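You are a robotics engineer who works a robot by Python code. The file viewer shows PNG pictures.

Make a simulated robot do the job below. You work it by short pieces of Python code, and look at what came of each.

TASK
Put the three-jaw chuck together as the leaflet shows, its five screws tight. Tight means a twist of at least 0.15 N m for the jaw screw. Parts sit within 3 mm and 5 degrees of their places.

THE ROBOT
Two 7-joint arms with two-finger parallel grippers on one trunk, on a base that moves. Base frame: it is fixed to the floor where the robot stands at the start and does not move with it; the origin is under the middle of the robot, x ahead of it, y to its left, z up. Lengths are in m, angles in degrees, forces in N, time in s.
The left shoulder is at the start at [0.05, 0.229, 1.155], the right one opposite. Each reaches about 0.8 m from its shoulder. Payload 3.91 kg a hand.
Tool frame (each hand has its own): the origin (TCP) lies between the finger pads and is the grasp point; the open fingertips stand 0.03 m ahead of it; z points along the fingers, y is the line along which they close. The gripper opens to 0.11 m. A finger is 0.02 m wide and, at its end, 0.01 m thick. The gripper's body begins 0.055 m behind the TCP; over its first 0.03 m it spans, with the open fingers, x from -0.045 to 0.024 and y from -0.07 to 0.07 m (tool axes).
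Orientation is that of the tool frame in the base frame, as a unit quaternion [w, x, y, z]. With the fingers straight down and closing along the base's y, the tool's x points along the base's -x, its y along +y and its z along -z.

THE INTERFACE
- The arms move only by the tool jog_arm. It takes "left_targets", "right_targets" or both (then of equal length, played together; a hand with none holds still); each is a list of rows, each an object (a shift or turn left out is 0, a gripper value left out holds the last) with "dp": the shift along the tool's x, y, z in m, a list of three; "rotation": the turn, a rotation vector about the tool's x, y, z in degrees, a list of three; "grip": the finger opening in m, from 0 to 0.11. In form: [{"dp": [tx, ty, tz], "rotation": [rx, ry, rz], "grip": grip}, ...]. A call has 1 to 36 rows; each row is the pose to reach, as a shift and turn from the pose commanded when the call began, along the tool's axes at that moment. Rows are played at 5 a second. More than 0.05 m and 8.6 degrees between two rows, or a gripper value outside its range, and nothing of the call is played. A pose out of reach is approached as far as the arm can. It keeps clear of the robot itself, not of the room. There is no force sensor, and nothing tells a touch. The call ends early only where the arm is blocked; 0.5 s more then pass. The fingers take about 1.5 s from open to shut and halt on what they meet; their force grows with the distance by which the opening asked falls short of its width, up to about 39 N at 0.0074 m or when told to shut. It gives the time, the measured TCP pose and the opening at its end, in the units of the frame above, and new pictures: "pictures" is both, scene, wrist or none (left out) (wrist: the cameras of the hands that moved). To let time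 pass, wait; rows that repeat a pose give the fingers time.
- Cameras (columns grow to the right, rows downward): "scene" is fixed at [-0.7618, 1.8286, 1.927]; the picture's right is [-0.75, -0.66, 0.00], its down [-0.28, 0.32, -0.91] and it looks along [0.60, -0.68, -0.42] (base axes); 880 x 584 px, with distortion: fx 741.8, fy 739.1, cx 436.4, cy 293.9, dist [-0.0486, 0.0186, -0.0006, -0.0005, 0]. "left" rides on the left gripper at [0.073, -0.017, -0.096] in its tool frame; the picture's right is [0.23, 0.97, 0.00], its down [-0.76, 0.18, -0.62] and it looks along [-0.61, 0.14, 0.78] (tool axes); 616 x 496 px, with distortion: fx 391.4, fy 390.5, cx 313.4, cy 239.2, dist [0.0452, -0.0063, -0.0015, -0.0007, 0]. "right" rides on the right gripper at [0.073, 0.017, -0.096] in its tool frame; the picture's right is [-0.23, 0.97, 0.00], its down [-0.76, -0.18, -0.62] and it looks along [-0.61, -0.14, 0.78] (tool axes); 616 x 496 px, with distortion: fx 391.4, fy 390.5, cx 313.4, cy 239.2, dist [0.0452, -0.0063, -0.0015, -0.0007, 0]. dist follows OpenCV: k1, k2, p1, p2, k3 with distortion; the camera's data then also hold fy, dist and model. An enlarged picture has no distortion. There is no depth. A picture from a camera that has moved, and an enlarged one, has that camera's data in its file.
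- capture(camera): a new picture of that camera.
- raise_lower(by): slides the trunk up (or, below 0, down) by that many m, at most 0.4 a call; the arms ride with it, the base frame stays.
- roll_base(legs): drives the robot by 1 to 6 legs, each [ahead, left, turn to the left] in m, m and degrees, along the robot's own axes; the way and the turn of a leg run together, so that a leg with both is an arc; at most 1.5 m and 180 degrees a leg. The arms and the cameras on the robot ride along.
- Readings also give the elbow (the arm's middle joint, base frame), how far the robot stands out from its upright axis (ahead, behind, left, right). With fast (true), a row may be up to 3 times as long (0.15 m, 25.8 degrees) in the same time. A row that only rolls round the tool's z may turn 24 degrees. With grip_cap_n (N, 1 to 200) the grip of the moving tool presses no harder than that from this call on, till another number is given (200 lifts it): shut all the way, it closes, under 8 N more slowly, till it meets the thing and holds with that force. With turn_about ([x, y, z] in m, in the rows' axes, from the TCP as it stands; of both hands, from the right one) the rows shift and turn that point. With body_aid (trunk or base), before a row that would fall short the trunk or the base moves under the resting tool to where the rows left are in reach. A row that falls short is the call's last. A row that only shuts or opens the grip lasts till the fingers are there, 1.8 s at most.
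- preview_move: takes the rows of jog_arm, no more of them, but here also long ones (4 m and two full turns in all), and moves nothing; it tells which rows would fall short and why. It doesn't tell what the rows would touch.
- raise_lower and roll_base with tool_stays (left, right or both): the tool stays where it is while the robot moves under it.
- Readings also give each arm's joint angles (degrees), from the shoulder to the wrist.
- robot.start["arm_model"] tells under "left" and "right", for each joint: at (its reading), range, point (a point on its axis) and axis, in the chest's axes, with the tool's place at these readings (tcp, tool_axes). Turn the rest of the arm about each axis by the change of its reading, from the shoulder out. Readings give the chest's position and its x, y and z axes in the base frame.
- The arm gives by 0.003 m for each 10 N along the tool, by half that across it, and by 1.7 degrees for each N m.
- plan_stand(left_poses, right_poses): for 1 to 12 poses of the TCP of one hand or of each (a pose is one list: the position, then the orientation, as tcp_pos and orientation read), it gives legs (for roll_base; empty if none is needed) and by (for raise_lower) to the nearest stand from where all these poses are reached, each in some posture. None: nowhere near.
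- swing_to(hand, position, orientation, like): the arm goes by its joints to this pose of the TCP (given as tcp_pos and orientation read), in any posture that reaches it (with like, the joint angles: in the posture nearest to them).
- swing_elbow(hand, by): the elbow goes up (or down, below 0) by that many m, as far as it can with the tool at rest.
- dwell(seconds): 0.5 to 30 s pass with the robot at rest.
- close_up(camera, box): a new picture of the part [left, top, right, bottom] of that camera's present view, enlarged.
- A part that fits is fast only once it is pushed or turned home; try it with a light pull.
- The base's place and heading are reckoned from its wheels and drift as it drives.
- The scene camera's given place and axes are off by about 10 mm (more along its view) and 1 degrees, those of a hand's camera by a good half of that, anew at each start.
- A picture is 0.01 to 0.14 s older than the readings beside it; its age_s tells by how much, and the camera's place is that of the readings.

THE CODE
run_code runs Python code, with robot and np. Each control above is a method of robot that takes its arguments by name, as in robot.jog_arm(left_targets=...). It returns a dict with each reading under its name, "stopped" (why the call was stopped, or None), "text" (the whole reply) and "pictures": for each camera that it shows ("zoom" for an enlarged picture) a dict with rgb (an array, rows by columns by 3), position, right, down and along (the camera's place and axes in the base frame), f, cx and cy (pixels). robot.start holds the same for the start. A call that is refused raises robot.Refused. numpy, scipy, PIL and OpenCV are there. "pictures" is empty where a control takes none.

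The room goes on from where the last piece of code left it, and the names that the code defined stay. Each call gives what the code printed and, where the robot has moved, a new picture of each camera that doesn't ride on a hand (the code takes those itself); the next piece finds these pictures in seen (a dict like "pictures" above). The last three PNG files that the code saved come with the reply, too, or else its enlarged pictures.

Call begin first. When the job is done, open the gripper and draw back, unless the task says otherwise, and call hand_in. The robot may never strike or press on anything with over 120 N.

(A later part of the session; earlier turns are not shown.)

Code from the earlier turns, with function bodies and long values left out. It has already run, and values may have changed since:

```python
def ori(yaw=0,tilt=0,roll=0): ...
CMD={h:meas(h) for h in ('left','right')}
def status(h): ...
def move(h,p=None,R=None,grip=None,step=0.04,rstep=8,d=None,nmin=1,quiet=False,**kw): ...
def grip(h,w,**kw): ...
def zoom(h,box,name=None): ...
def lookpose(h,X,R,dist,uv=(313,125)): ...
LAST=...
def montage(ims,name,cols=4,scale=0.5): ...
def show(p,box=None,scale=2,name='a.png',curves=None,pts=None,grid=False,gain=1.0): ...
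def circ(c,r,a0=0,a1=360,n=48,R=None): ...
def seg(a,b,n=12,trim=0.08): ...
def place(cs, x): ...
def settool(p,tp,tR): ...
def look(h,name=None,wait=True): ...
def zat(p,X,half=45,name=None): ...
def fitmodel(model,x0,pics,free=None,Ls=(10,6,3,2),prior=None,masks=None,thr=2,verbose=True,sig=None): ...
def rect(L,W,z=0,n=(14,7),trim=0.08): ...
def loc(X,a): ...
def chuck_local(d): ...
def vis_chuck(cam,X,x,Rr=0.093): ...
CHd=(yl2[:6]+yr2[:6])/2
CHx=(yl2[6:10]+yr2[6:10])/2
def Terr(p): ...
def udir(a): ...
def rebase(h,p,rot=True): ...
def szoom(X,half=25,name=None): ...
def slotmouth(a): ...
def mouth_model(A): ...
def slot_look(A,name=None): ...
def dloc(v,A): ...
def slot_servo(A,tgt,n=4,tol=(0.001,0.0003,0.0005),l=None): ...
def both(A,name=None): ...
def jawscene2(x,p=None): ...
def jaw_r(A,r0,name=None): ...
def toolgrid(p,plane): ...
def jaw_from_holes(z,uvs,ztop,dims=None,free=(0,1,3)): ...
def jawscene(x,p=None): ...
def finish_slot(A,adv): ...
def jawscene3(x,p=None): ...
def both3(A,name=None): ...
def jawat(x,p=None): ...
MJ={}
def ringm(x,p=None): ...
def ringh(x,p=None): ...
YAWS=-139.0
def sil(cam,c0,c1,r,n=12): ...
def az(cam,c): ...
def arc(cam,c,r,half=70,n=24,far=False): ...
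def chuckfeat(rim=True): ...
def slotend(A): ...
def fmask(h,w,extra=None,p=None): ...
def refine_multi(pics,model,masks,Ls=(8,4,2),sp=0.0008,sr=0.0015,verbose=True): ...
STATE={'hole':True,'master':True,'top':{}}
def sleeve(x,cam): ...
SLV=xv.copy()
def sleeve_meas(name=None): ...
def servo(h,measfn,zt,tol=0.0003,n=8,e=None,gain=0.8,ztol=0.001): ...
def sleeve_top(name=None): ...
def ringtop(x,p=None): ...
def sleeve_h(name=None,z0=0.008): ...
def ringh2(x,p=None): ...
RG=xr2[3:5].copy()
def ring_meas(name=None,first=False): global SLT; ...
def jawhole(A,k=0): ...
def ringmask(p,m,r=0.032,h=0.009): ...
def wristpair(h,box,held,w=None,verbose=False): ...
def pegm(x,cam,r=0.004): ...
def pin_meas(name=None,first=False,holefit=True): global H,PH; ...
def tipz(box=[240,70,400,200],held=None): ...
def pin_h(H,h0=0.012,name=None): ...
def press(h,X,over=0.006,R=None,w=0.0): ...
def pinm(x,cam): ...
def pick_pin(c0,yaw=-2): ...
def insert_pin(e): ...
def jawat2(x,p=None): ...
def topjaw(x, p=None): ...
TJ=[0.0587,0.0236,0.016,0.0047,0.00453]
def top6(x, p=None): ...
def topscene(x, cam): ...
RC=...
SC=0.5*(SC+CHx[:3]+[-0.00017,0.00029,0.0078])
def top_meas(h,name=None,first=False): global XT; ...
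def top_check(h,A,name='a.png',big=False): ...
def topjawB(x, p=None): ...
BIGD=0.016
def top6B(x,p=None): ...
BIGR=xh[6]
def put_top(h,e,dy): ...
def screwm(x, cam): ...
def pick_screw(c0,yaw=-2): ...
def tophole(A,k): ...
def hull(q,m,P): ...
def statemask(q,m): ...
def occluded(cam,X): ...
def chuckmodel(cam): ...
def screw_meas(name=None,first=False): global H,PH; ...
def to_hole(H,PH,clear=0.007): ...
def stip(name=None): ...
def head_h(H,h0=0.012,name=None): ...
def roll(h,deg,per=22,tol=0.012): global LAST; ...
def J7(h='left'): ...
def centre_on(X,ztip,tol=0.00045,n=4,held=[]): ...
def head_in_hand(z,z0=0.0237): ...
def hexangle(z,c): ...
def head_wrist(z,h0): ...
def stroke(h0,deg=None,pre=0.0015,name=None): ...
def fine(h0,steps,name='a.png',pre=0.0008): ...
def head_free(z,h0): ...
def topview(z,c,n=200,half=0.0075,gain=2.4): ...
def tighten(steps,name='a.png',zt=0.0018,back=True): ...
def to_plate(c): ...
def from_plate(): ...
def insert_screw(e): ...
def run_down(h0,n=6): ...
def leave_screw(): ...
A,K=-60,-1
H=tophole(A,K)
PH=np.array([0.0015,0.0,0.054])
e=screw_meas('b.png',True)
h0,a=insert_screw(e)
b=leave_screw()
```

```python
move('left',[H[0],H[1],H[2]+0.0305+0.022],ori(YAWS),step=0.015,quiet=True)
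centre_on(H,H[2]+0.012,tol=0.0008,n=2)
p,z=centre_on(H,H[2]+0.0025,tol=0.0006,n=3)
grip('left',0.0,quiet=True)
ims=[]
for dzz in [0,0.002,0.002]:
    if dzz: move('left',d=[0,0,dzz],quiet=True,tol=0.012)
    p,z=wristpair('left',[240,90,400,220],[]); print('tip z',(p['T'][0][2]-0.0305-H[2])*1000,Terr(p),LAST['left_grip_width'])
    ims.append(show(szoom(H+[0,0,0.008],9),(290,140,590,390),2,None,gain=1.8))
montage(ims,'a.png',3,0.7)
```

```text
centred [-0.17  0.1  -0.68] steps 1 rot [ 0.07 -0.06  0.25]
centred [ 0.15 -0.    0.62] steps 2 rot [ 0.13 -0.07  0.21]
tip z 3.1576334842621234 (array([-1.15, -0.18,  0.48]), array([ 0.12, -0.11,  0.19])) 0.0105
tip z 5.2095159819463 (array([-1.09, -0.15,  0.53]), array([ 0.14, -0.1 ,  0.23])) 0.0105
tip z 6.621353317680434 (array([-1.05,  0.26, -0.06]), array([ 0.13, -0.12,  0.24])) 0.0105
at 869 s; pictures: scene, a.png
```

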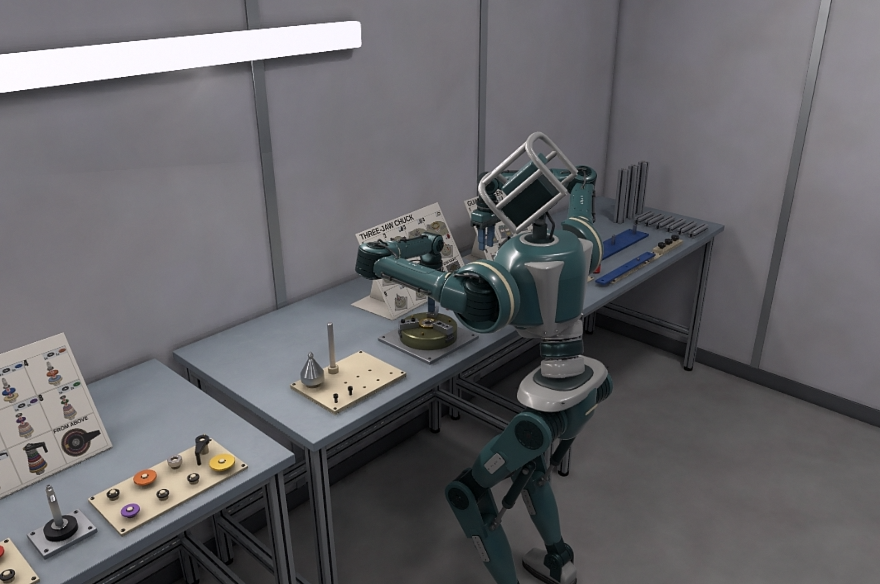

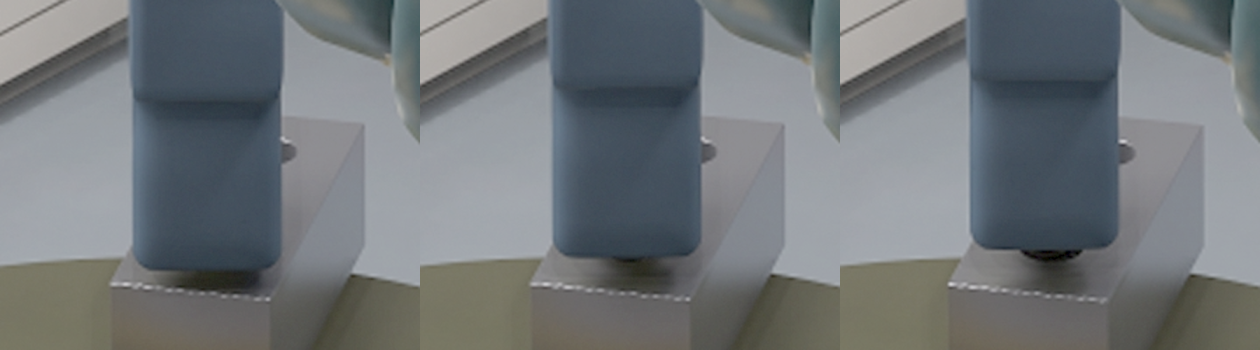

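```python
move('left',d=[0,0,0.008],step=0.003,quiet=True,tol=0.012)
p,z=centre_on(H,H[2]+0.0145,tol=0.0003,n=4)
z1=zoom('left',[258,120,378,218]); settool(z1,*p['T'])
s1=show(szoom(H+[0,0,0.008],9),(290,140,590,390),2,None,gain=1.8)
montage([z1,s1],'a.png',2,1)
for i in range(8):
    move('left',d=[0,0,-0.001],quiet=True,tol=0.012)
    p,z=wristpair('left',[240,90,400,220],[]); tp,tR=p['T']; tip=tp+tR@[0,0,0.0305]
    print('ftip',np.round((tip-H)*1000,2),'head top',round((tip-H)[2]*1000+4.85,2),Terr(p))
```

```text
centred [ 0.17  0.11 -0.16] steps 1 rot [ 0.17 -0.12  0.2 ]
ftip [ 0.19  0.1  14.33] head top 19.18 (array([-0.37,  0.66,  0.65]), array([ 0.16, -0.13,  0.19]))
ftip [ 0.26  0.1  12.74] head top 17.59 (array([-0.29,  0.67,  0.06]), array([ 0.14, -0.1 ,  0.21]))
ftip [ 0.2   0.09 11.66] head top 16.51 (array([-0.37,  0.69, -0.02]), array([ 0.1 , -0.12,  0.21]))
ftip [ 0.17  0.03 10.55] head top 15.4 (array([-0.39,  0.59, -0.13]), array([ 0.15, -0.11,  0.2 ]))
ftip [ 0.13 -0.01  9.48] head top 14.33 (array([-0.43,  0.56, -0.2 ]), array([ 0.15, -0.12,  0.18]))
ftip [ 0.1  -0.05  8.34] head top 13.19 (array([-0.46,  0.5 , -0.34]), array([ 0.19, -0.11,  0.21]))
ftip [ 0.04 -0.1   7.27] head top 12.12 (array([-0.53,  0.44, -0.41]), array([ 0.2 , -0.14,  0.21]))
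ftip [ 0.09 -0.1   7.33] head top 12.18 (array([-0.48,  0.45,  0.65]), array([ 0.2 , -0.14,  0.2 ]))
at 879 s; pictures: scene, a.png
```

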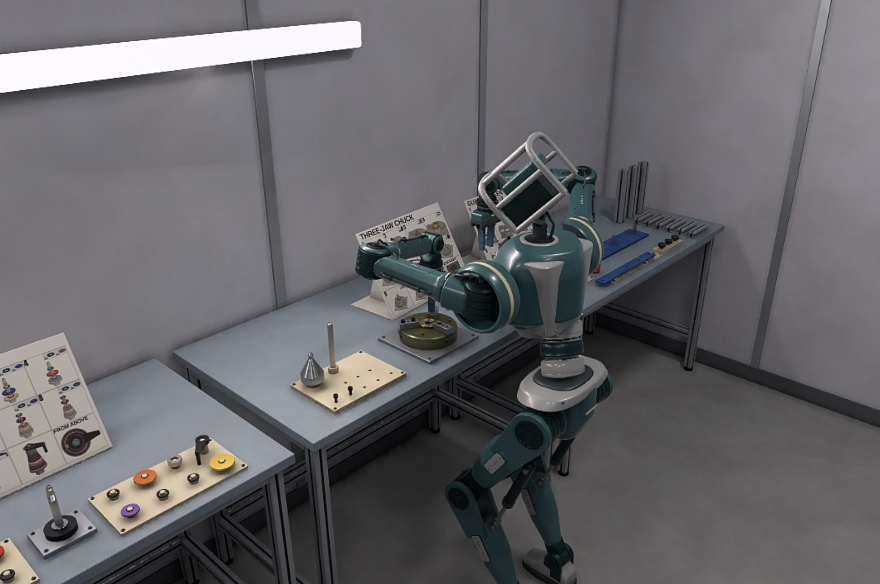

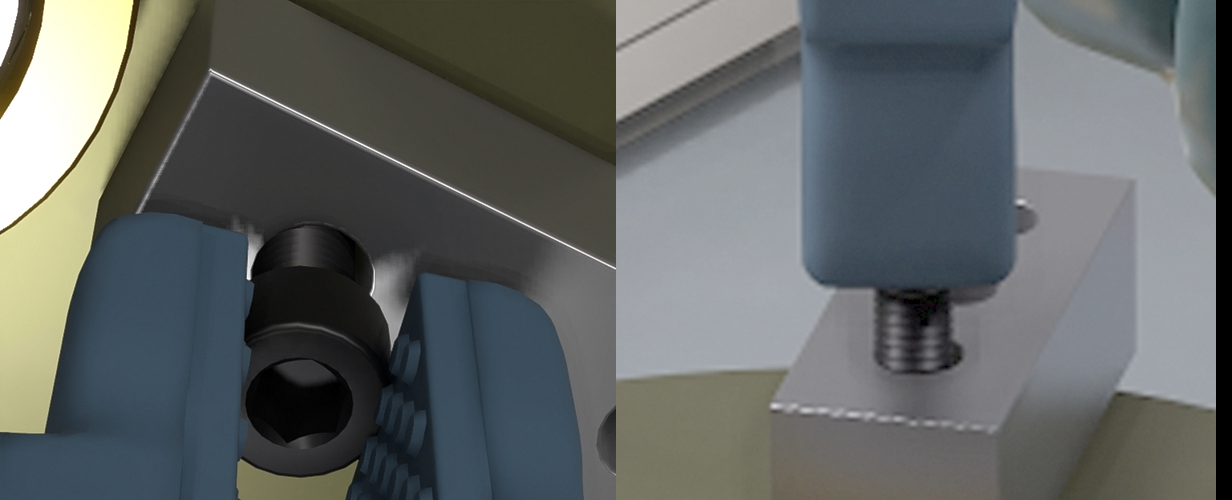

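```python
for i in range(2):
    move('left',d=[0,0,-0.001],quiet=True,tol=0.012)
    p,z=wristpair('left',[240,90,400,220],[]); tp,tR=p['T']; tip=tp+tR@[0,0,0.0305]
    print('ftip',np.round((tip-H)*1000,2),'head top',round((tip-H)[2]*1000+4.85,2),Terr(p))
move('left',d=[0,0,0.002],quiet=True,tol=0.012)
grip('left',0.018,quiet=True,tol=0.012)
move('left',d=[0,0,0.025],step=0.012,quiet=True)
hh,im=head_h(H,0.0125,'a.png'); print(hh*1000)
```

```text
ftip [ 0.06 -0.11  5.72] head top 10.57 (array([-0.5 ,  0.45,  0.04]), array([ 0.16, -0.12,  0.21]))
ftip [ 0.75 -0.79  4.72] head top 9.57 (array([ 0.18, -0.22,  0.04]), array([ 0.15, -0.13,  0.2 ]))
[ 0.0425  0.0361 12.2089]
at 883 s; pictures: scene, a.png
```

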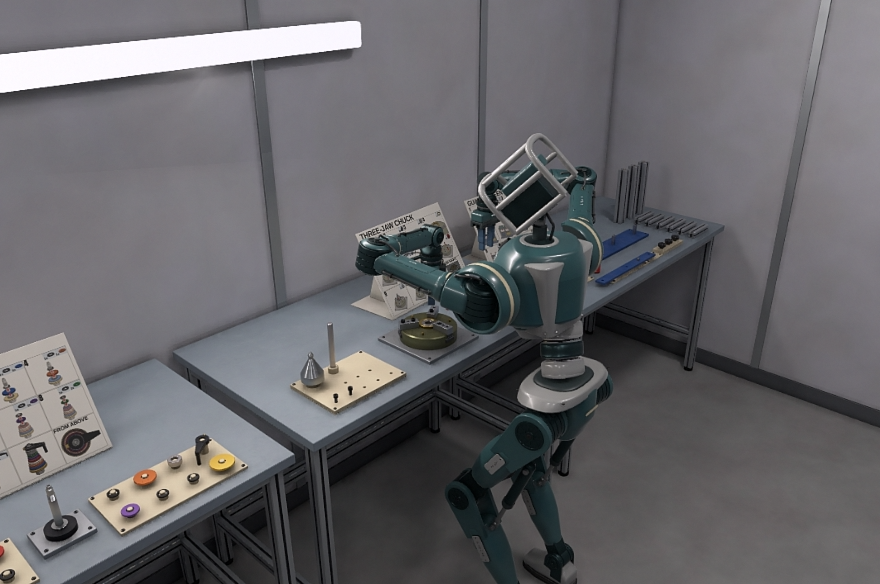

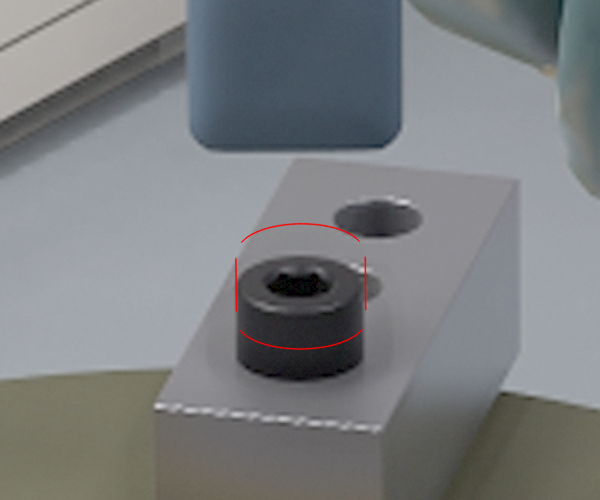

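```python
move('left',d=[0,0,0.03],quiet=True)
p=look('left','b.png')
s=szoom(np.array(CHx[:3])+[0,0,0.01],26); show(s,None,1,'c.png',gain=1.5)
```

```text
at 884 s; pictures: scene, b.png, c.png
```

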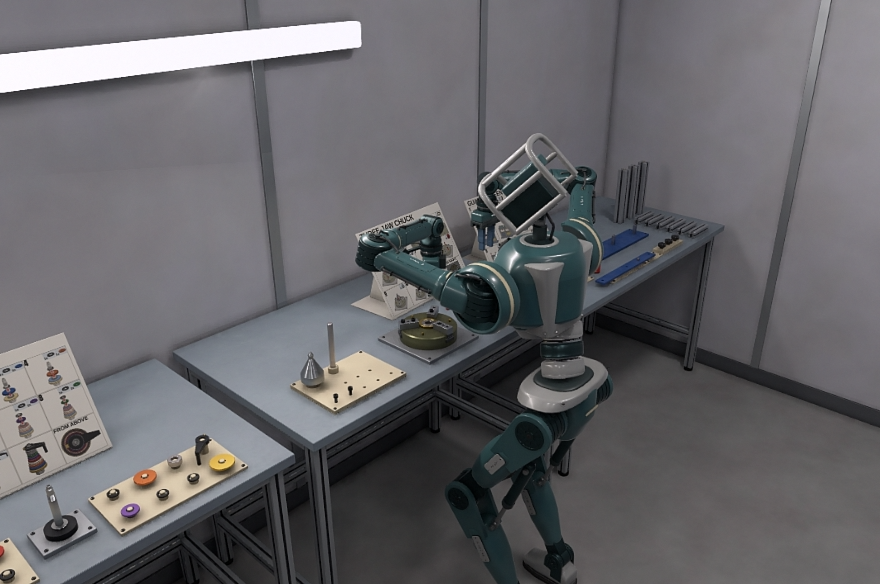

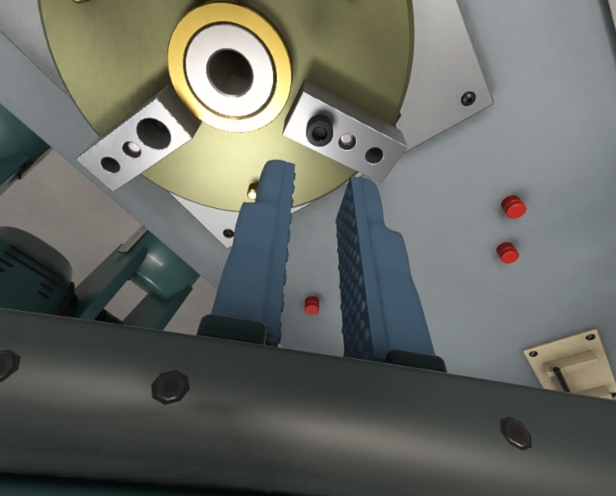

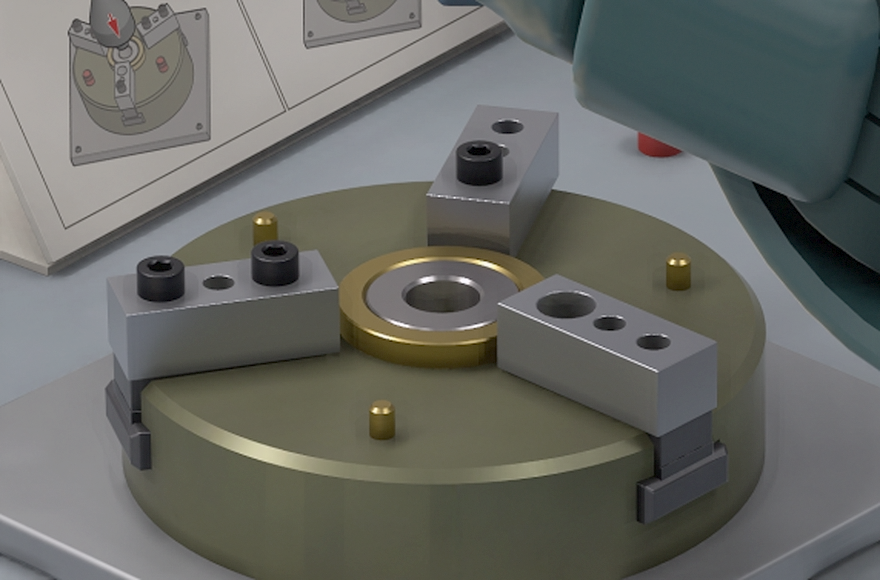

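```python
print(TJ, MJ)
def pin_depth(A,yaw=YAWS,dist=0.16):
    c=STATE['top'][A][:3]; R=ori(yaw)
    move('left',lookpose('left',c,R,dist,(313,110)),R,quiet=True)
    p,z=wristpair('left',[240,50,400,180],[]); z=zat(p,c,40)
    return p,z
ims=[]
for A_ in (-60,60,180):
    c=STATE['top'][A_][:3]; print(lookpose('left',c,ori(YAWS),0.175,(313,110)))
for A_ in (-60,60,180):
    p,z=pin_depth(A_,dist=0.175); c=STATE['top'][A_][:3]
    ims.append(show(z,None,1,None,[circ(c,TJ[4]),circ(c-[0,0,0.004],0.003)],gain=1.3))
montage(ims,'a.png',3,0.8)
```

```text
[0.0587, 0.0236, 0.016, 0.0047, 0.00453] {60: array([ 0.0638, -0.0002,  0.0006, 60.    , -0.4547]), 180: array([  0.0634,  -0.0003,   0.0006, 180.    ,  -0.1183]), -60: array([  0.0636,   0.0005,   0.0006, -60.    ,  -0.2363])}
[0.5917 0.2504 0.9924]
[0.5961 0.36   0.9924]
[0.4988 0.3094 0.9922]
at 888 s; pictures: scene, a.png
```

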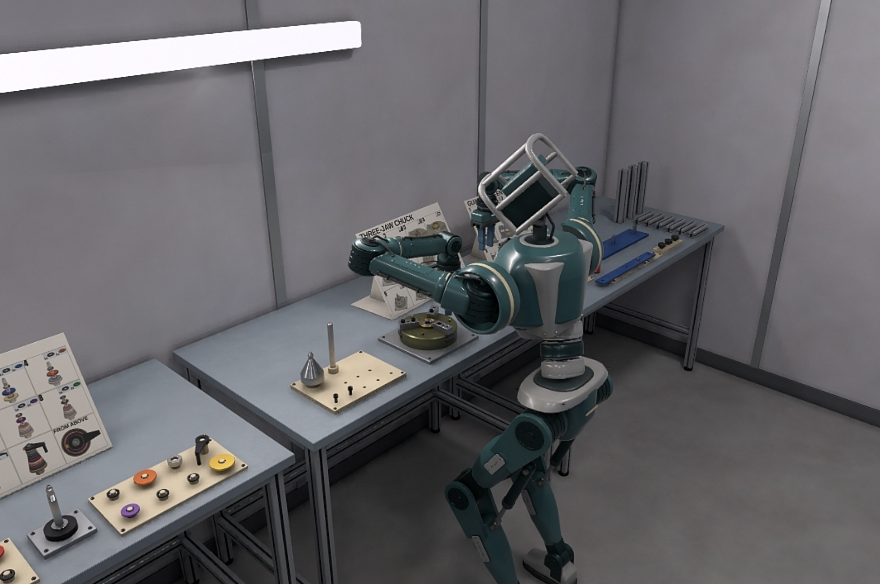

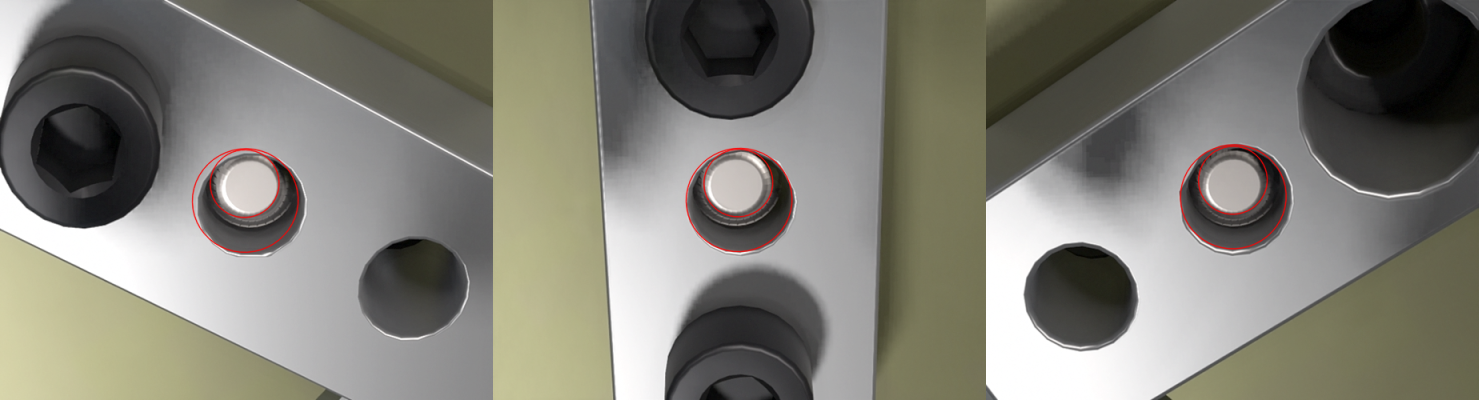

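```python
A=-60
def jaw_state(A,name=None,scene=True):
    "top jaw pose from the scene camera only"
    c=STATE['top'][A]; s=szoom(c[:3],12)
    x=fitmodel(topscene,c,[s],Ls=(10,6,3,2),verbose=False)
    return x,s
c=STATE['top'][A][:3]; yw=STATE['top'][A][3]
move('left',[c[0],c[1],1.0],ori(yw),grip=0.036,quiet=True)
p,z=centre_on(c,c[2]+0.012,tol=0.0008,n=2)
p,z=centre_on(c,c[2]-0.010,tol=0.0008,n=2)
show(z,None,1,'a.png',gain=1.3); print(status('left'))
```

```text
centred [-0.43 -0.17  0.36] steps 1 rot [-0.11 -0.35  0.13]
centred [-0.33  0.09 -0.05] steps 2 rot [-0.13 -0.33  0.11]
left t=896 p=[0.5993 0.2626 0.9439] err_mm=[-1.2  0.5  0.9] rot_err=[-0.08 -0.35  0.18] grip=0.0355 J=[103.1, 11.3, -107.8, 97.4, 101.0, -73.4, 20.0]
at 896 s; pictures: scene, a.png
```

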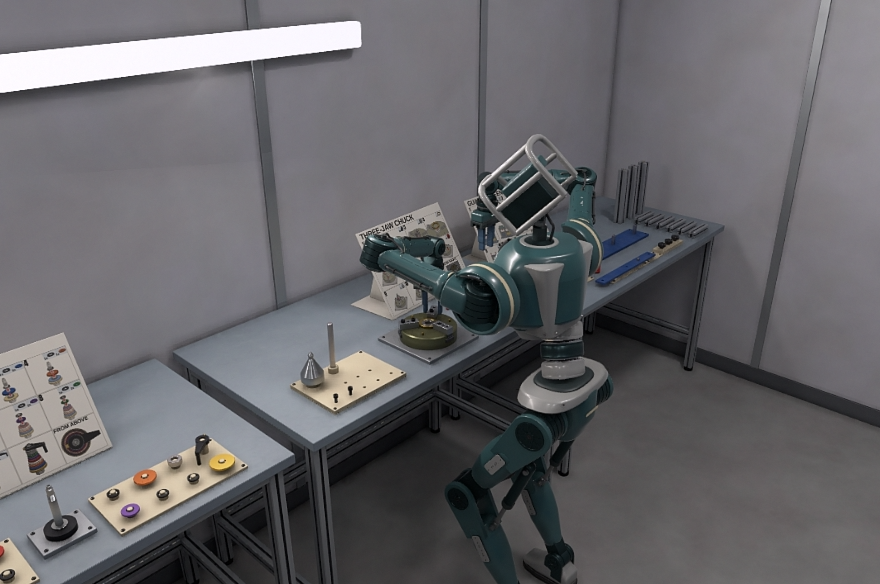

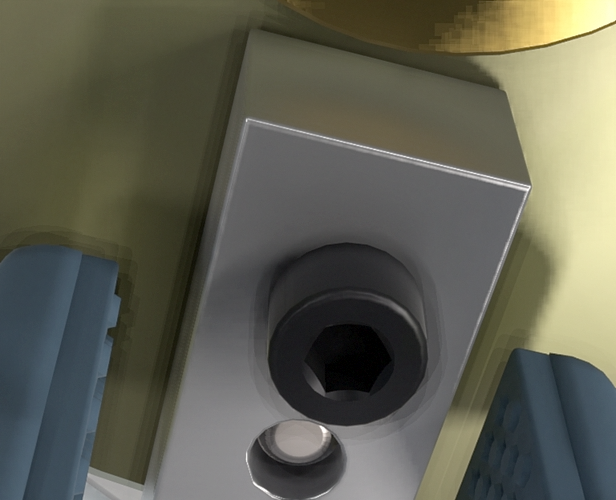

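```python
def tool_now(h='left',skip=None):
    p=look(h); z=zoom(h,[230,20,430,180]); settool(z,*p['T']); w=LAST[h+'_grip_width']
    def mdl(cam):
        cs=place(chuck_local(CHd),CHx); ok=vis_chuck(cam,np.vstack(cs),CHx); ok[:130]=False
        ex=[circ(RC,RG[0],n=50),circ(RC,RG[1],n=40),circ(SC,SLV[6],n=30)]
        for A_,x in STATE['top'].items():
            if A_==skip: continue
            ex+=place([circ([0,0,0],TJ[4],n=20)],x)+place([seg([-0.029,s_*0.0119,0],[0.027,s_*0.0119,0],8) for s_ in (1,-1)],x)
        cs=cs+ex; ok=np.r_[ok,np.ones(sum(len(c) for c in ex),bool)]
        return cs,ok&~occluded(cam,np.vstack(cs))
    refine_multi([p,z],mdl,[statemask(q,fmask(h,w,[],q)) for q in (p,z)],verbose=False)
    return p,z
grip('left',0.0,quiet=True)
p,z=tool_now(skip=A); t0=p['T'][0].copy(); c0=CMD['left'][0].copy(); print('w',LAST['left_grip_width'])
ims=[show(szoom(c,10),(200,100,700,500),1,None,gain=1.6)]
def probe(dl):
    move('left',c0+dloc(dl,A),step=0.001,quiet=True,tol=0.012); p,z=tool_now(skip=A)
    print('cmd',np.round(np.array(dl)*1000,1),'moved',np.round((loc(p['T'][0],A)-loc(t0,A))*1000,2),Terr(p)[1])
    ims.append(show(szoom(c,10),(200,100,700,500),1,None,gain=1.6))
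probe([0.002,0,0]); probe([0,0,0]); probe([-0.002,0,0]); probe([-0.004,0,0]); probe([-0.001,0,0])
montage(ims,'a.png',3,0.8)
```

```text
w 0.0235
cmd [2. 0. 0.] moved [2.1  0.55 0.02] [-0.21 -0.31  0.08]
cmd [0 0 0] moved [-0.11  0.04  1.06] [-0.32 -0.49  0.06]
cmd [-2.  0.  0.] moved [-1.53 -0.3   0.58] [-0.33 -0.52  0.16]
cmd [-4.  0.  0.] moved [-2.24 -0.54  0.8 ] [-0.61 -0.62  0.14]
cmd [-1.  0.  0.] moved [-1.4  -0.69  0.09] [-0.18 -0.39  0.13]
at 905 s; pictures: scene, a.png
```

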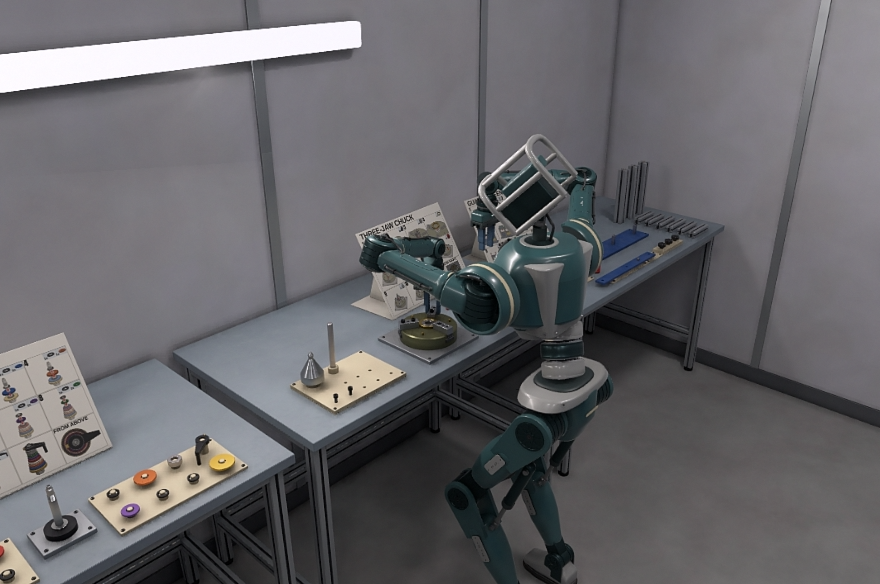

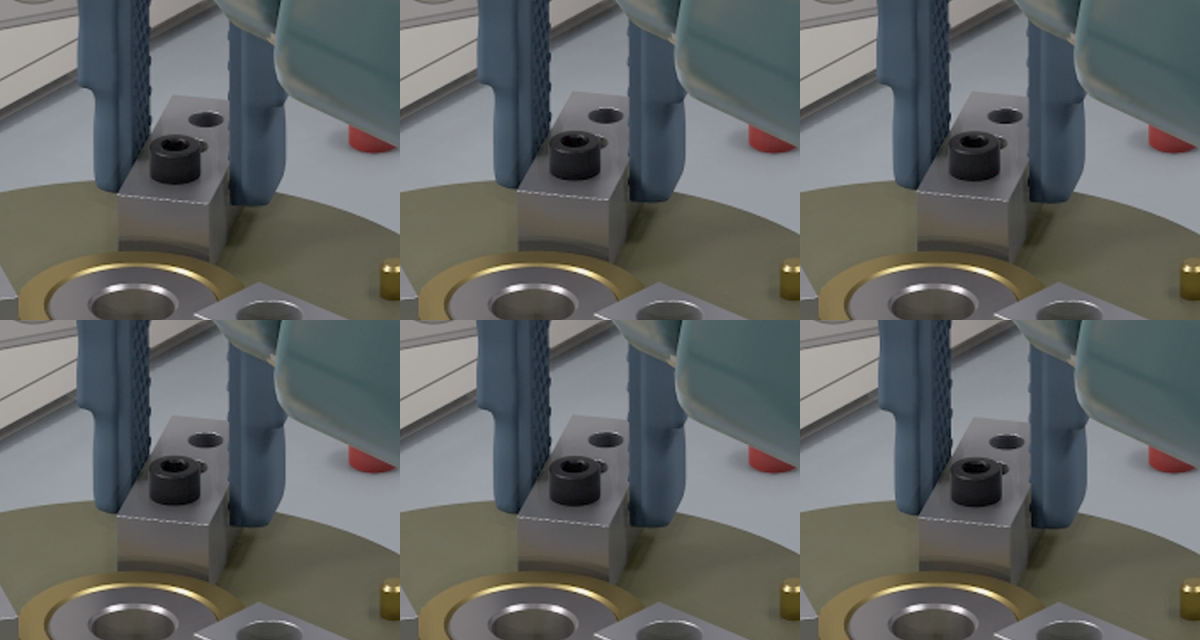

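```python
ims=[]
probe([-0.001,0,0.002]); probe([-0.001,0,0.004]); probe([-0.001,0,0]); probe([-0.001,0,-0.004]); probe([-0.001,0,-0.009]); probe([-0.001,0,0]); probe([-0.001,0,0.003]);probe([-0.001,0,0.0])
montage(ims,'a.png',4,0.7)
```

```text
cmd [-1.  0.  2.] moved [-1.35 -0.49  2.47] [-0.21 -0.36  0.09]
cmd [-1.  0.  4.] moved [-1.28 -0.34  4.23] [-0.19 -0.41  0.12]
cmd [-1.  0.  0.] moved [-1.11  0.04  0.16] [-0.14 -0.36  0.12]
cmd [-1.  0. -4.] moved [-1.31 -0.15  0.  ] [-0.2  -0.34  0.07]
cmd [-1.  0. -9.] moved [-1.28 -0.14  0.01] [-0.21 -0.34  0.07]
cmd [-1.  0.  0.] moved [-1.18 -0.    0.46] [-0.12 -0.33  0.13]
cmd [-1.  0.  3.] moved [-1.09  0.21  2.93] [-0.13 -0.38  0.19]
cmd [-1.  0.  0.] moved [-1.55 -0.19  0.17] [-0.32 -0.49  0.09]
at 917 s; pictures: scene, a.png
```

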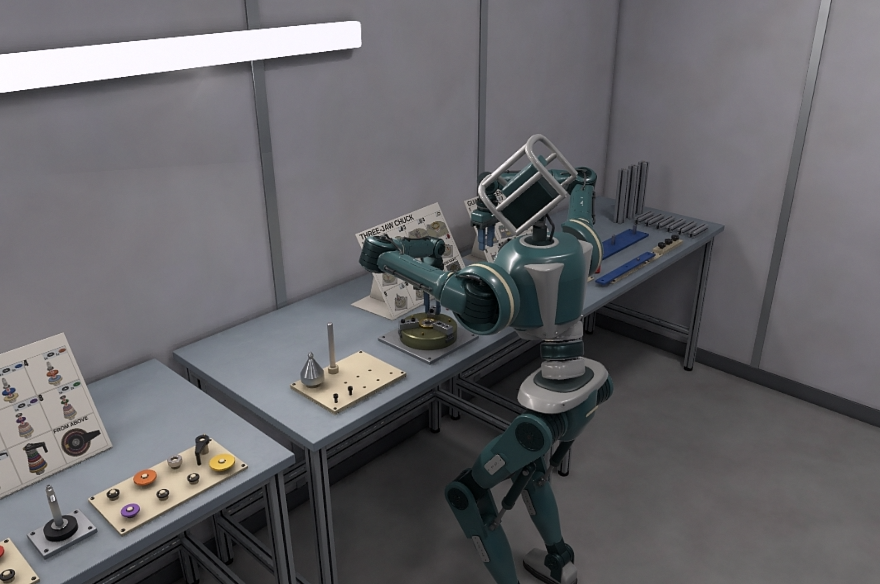

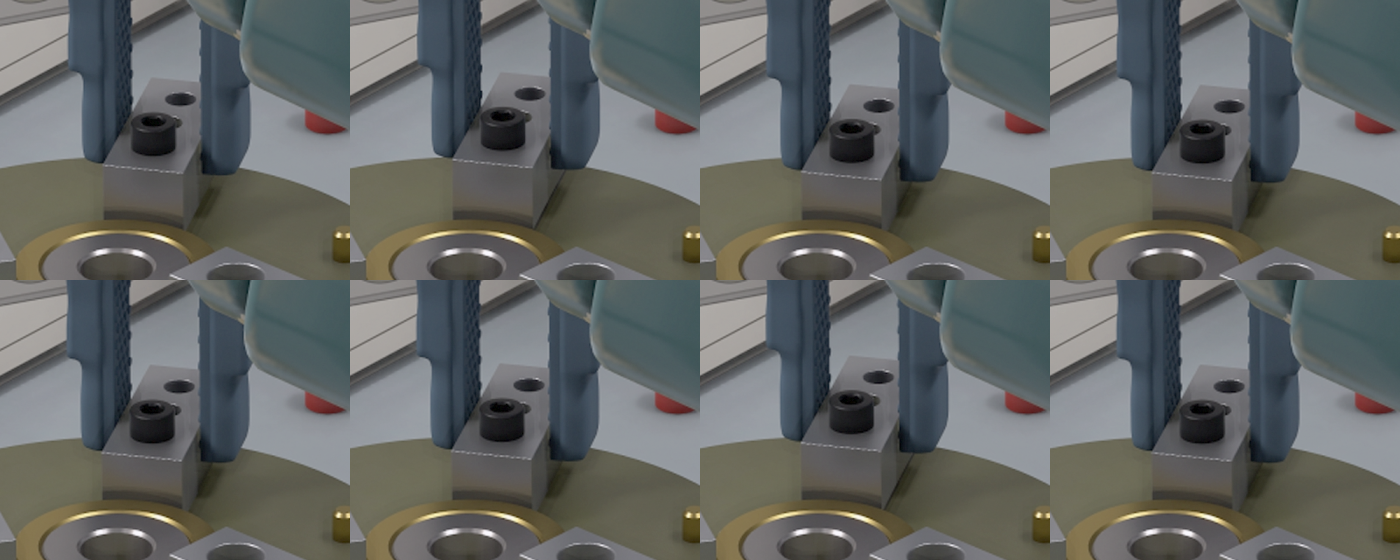

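```python
ims=[]
probe([-0.004,0,-0.002]); probe([-0.007,0,-0.002]); probe([-0.002,0,-0.001]); probe([0.001,0,0]); probe([0.003,0,0]); probe([-0.002,0,0]); probe([-0.0045,0,-0.001]); probe([-0.0008,0,-0.001])
montage(ims,'a.png',4,0.7)
```

```text
cmd [-4.  0. -2.] moved [-2.23  0.17  0.22] [-0.74 -0.61  0.13]
cmd [-7.  0. -2.] moved [-2.91  0.14  0.54] [-1.21 -0.96  0.16]
cmd [-2.  0. -1.] moved [-1.71  0.27  0.19] [-0.38 -0.53  0.05]
cmd [1. 0. 0.] moved [ 0.07 -0.01  0.37] [-0.11 -0.35  0.12]
cmd [3. 0. 0.] moved [ 1.77 -0.33  0.04] [-0.14 -0.31  0.06]
cmd [-2.  0.  0.] moved [-1.59  0.15  0.12] [-0.39 -0.4   0.17]
cmd [-4.5  0.  -1. ] moved [-2.4   0.4   0.38] [-0.83 -0.74  0.05]
cmd [-0.8  0.  -1. ] moved [-1.28  0.02  0.03] [-0.09 -0.4   0.13]
at 930 s; pictures: scene, a.png
```

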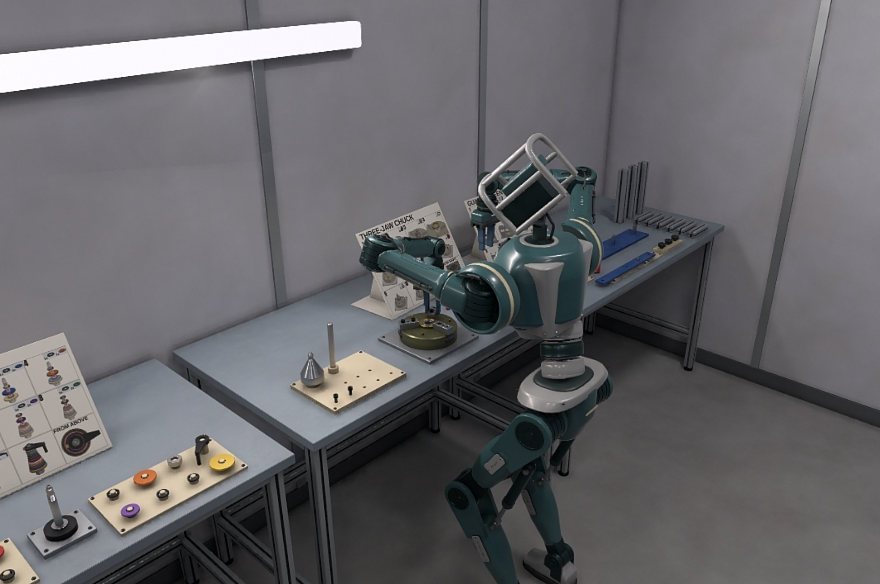

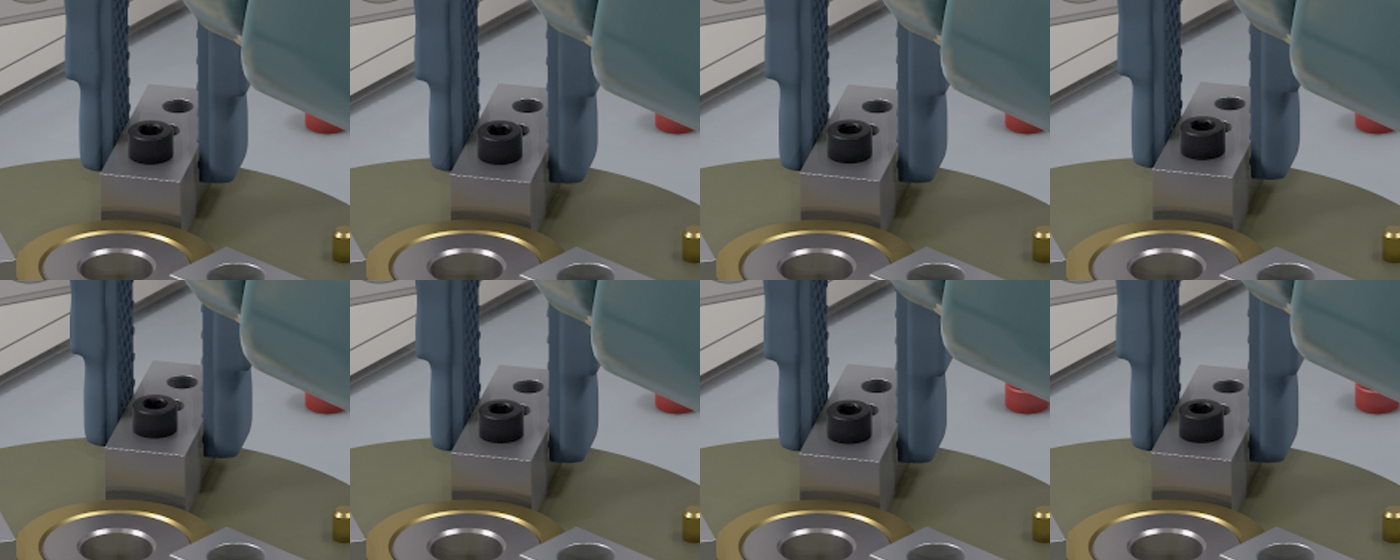

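```python
grip('left',0.036,quiet=True); move('left',d=[0,0,0.06],step=0.015,quiet=True)
p,z=tool_now(skip=-60); rebase('left',p)
A=60; c=STATE['top'][A][:3]; yw=STATE['top'][A][3]-180
move('left',[c[0],c[1],1.005],ori(yw),grip=0.036,quiet=True)
p,z=centre_on(c,c[2]+0.014,tol=0.0008,n=2)
p,z=centre_on(c,c[2]-0.010,tol=0.0008,n=2)
grip('left',0.0,quiet=True)
p,z=tool_now(skip=A); t0=p['T'][0].copy(); c0=CMD['left'][0].copy(); print('w',LAST['left_grip_width'])
ims=[show(szoom(c,14),(200,100,700,500),1,None,gain=1.6)]
probe([0.001,0,0]); probe([0.0025,0,0]); probe([-0.003,0,0]); probe([0,0,0]); probe([0,0,0.003]); probe([0,0,0])
montage(ims,'a.png',4,0.7)
```

```text
centred [ 0.73 -0.06  0.44] steps 2 rot [0.03 0.1  0.12]
centred [0.08 0.32 0.17] steps 2 rot [0.03 0.08 0.04]
w 0.0236
cmd [1. 0. 0.] moved [-0.02  0.01 -0.01] [-0.    0.16 -0.06]
cmd [2.5 0.  0. ] moved [ 1.86 -0.32  0.06] [-0.01  0.16 -0.01]
cmd [-3.  0.  0.] moved [-0.49  0.04  0.5 ] [ 0.5  -0.1   0.03]
cmd [0 0 0] moved [-0.1   0.05  0.24] [0.09 0.1  0.01]
cmd [0. 0. 3.] moved [-0.1   0.28  0.71] [-0.04 -0.08 -0.06]
cmd [0 0 0] moved [-0.09  0.06  0.28] [ 0.13  0.12 -0.01]
at 951 s; pictures: scene, a.png
```

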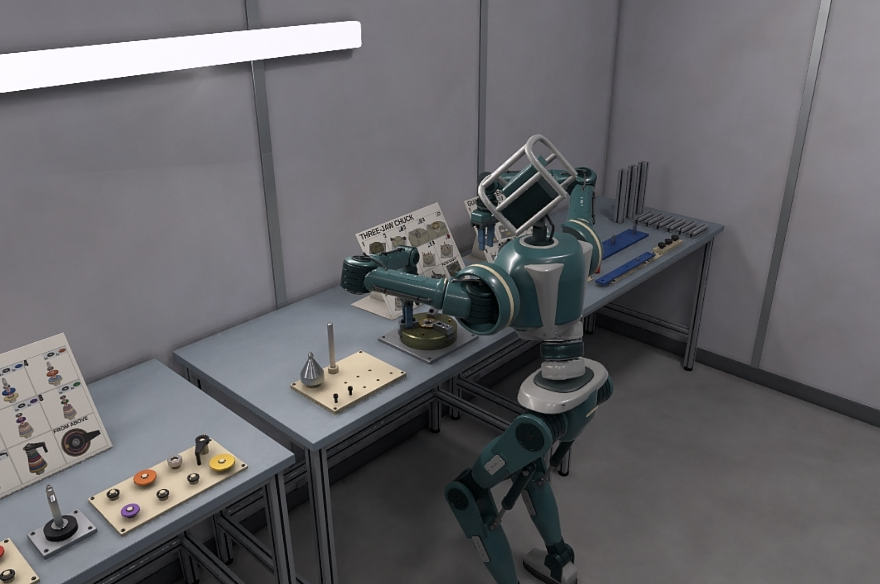

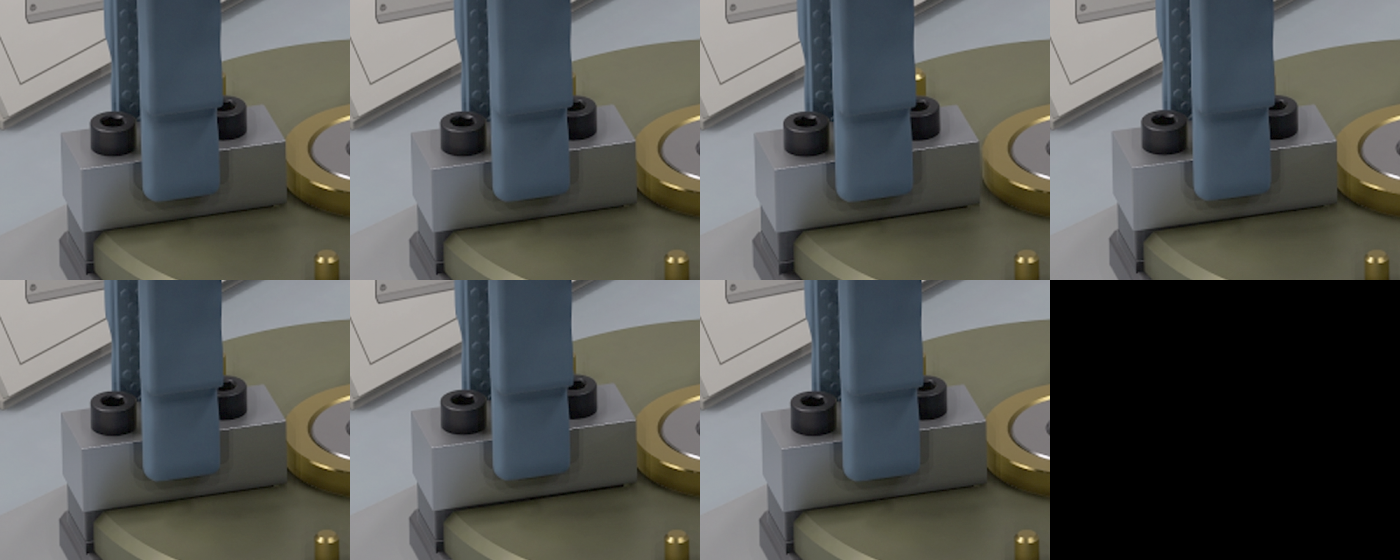

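```python
probe([-0.002,0,-0.0005]); probe([-0.0003,0,-0.0005])
grip('left',0.036,quiet=True); move('left',d=[0,0,0.05],step=0.015,quiet=True)
def remeasure(A,name=None,yaw=None,h='left'):
    c=STATE['top'][A][:3]; R=ori(YAWS if yaw is None else yaw)
    move(h,lookpose(h,c,R,0.175,(313,110)),R,quiet=True)
    p,z0=tool_now(h,skip=A); z=zat(p,c,75); w=LAST[h+'_grip_width']
    def tm(x,cam):
        if cam.get('hand')=='scene': return topscene(x,cam)
        cs=[circ([0,0,0],TJ[4],n=24)]+[c_+[-0.001,0,0] for c_ in rect(TJ[0],TJ[1])]
        for k in (-1,1):
            if (A,k) not in STATE['screws']: cs.append(circ([-BIGD,0,0],BIGR,n=24) if (A,k)==(180,-1) else circ([k*0.016,0,0],TJ[3],n=24))
        return place(cs,x)
    s=szoom(c,12); x0=STATE['top'][A]
    x=fitmodel(tm,x0,[z,s],Ls=(12,8,4,2),masks=[fmask(h,w,None,z),None],verbose=False); STATE['top'][A]=x
    print('jaw',A,'r,t,z',np.round(loc(x[:3],A)*1000,2),'yaw vs slot',round(x[3]-A-CHx[3],2),'shift',np.round((loc(x[:3],A)-loc(x0[:3],A))*1000,2))
    im=[show(z,None,1,None,tm(x,z),gain=1.4),show(s,(150,40,766,540),1,None,tm(x,s),gain=1.6)]
    if name: montage(im,name,2,1)
    rebase(h,p)
    return im
ims=remeasure(60)+remeasure(-60); montage(ims,'a.png',2,0.9)
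```

```text
cmd [-2.   0.  -0.5] moved [-0.25  0.09  0.33] [ 0.18  0.01 -0.03]
cmd [-0.3  0.  -0.5] moved [-0.31  0.08  0.32] [ 0.27 -0.    0.01]
jaw 60 r,t,z [63.21 -0.45 20.82] yaw vs slot -0.37 shift [-0.16 -0.06 -0.17]
jaw -60 r,t,z [63.31 -0.08 20.96] yaw vs slot -0.18 shift [-0.3  -0.25 -0.03]
at 958 s; pictures: scene, a.png
```

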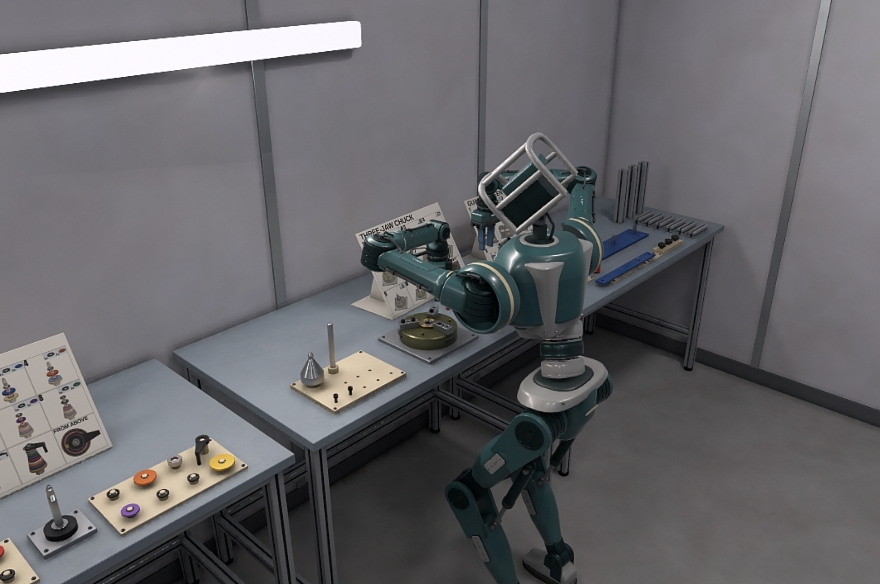

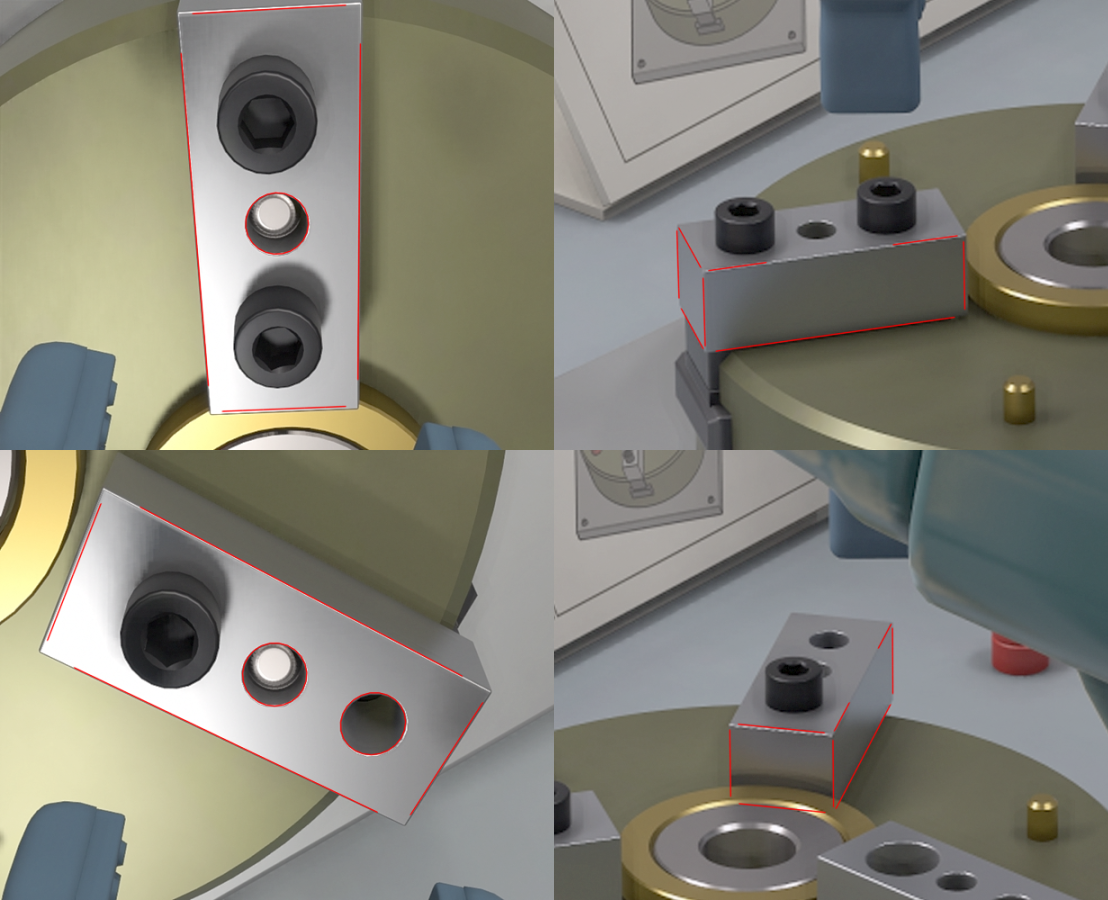

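```python
A,K=-60,-1; H=tophole(A,K)
move('left',[H[0],H[1],H[2]+0.0305+0.022],ori(YAWS),grip=0.018,step=0.015,quiet=True)
centre_on(H,H[2]+0.012,tol=0.0008,n=2)
p,z=centre_on(H,H[2]+0.0018,tol=0.0005,n=3); zt0=p['T'][0][2]
grip('left',0.0,quiet=True)
p,z=wristpair('left',[240,90,400,220],[]); PH=p['T'][1].T@(H+[0,0,-0.025]-p['T'][0]); print('PH',PH*1000)
move('left',d=[0,0,0.033],step=0.004,quiet=True); STATE['screws'].remove((A,K))
A,K=-60,1; H=tophole(A,K)
move('left',d=H-tophole(A,-1),step=0.012,quiet=True)
e=screw_meas('b.png',True)
```

```text
centred [-0.03  0.07 -0.41] steps 2 rot [ 0.02 -0.08 -0.13]
centred [0.04 0.25 0.04] steps 1 rot [ 0.01 -0.07 -0.15]
PH [-0.2054 -0.0165 58.5378]
refine [-0.   -1.87 -0.03  0.27 -0.56 -1.37] n [246, 56] med 0.26
fit: n 60 median px 0.21 inl 1.0
PH [-0.1051 -0.2884 56.9392]
fit: n 66 median px 0.28 inl 0.82
rel [ 0.67 -0.88  7.62] by wrist [ 0.78 -1.15  6.02] hole [-0.03 -0.02  0.  ] rot [ 0.02 -0.11 -0.1 ]
at 969 s; pictures: scene, b.png
```

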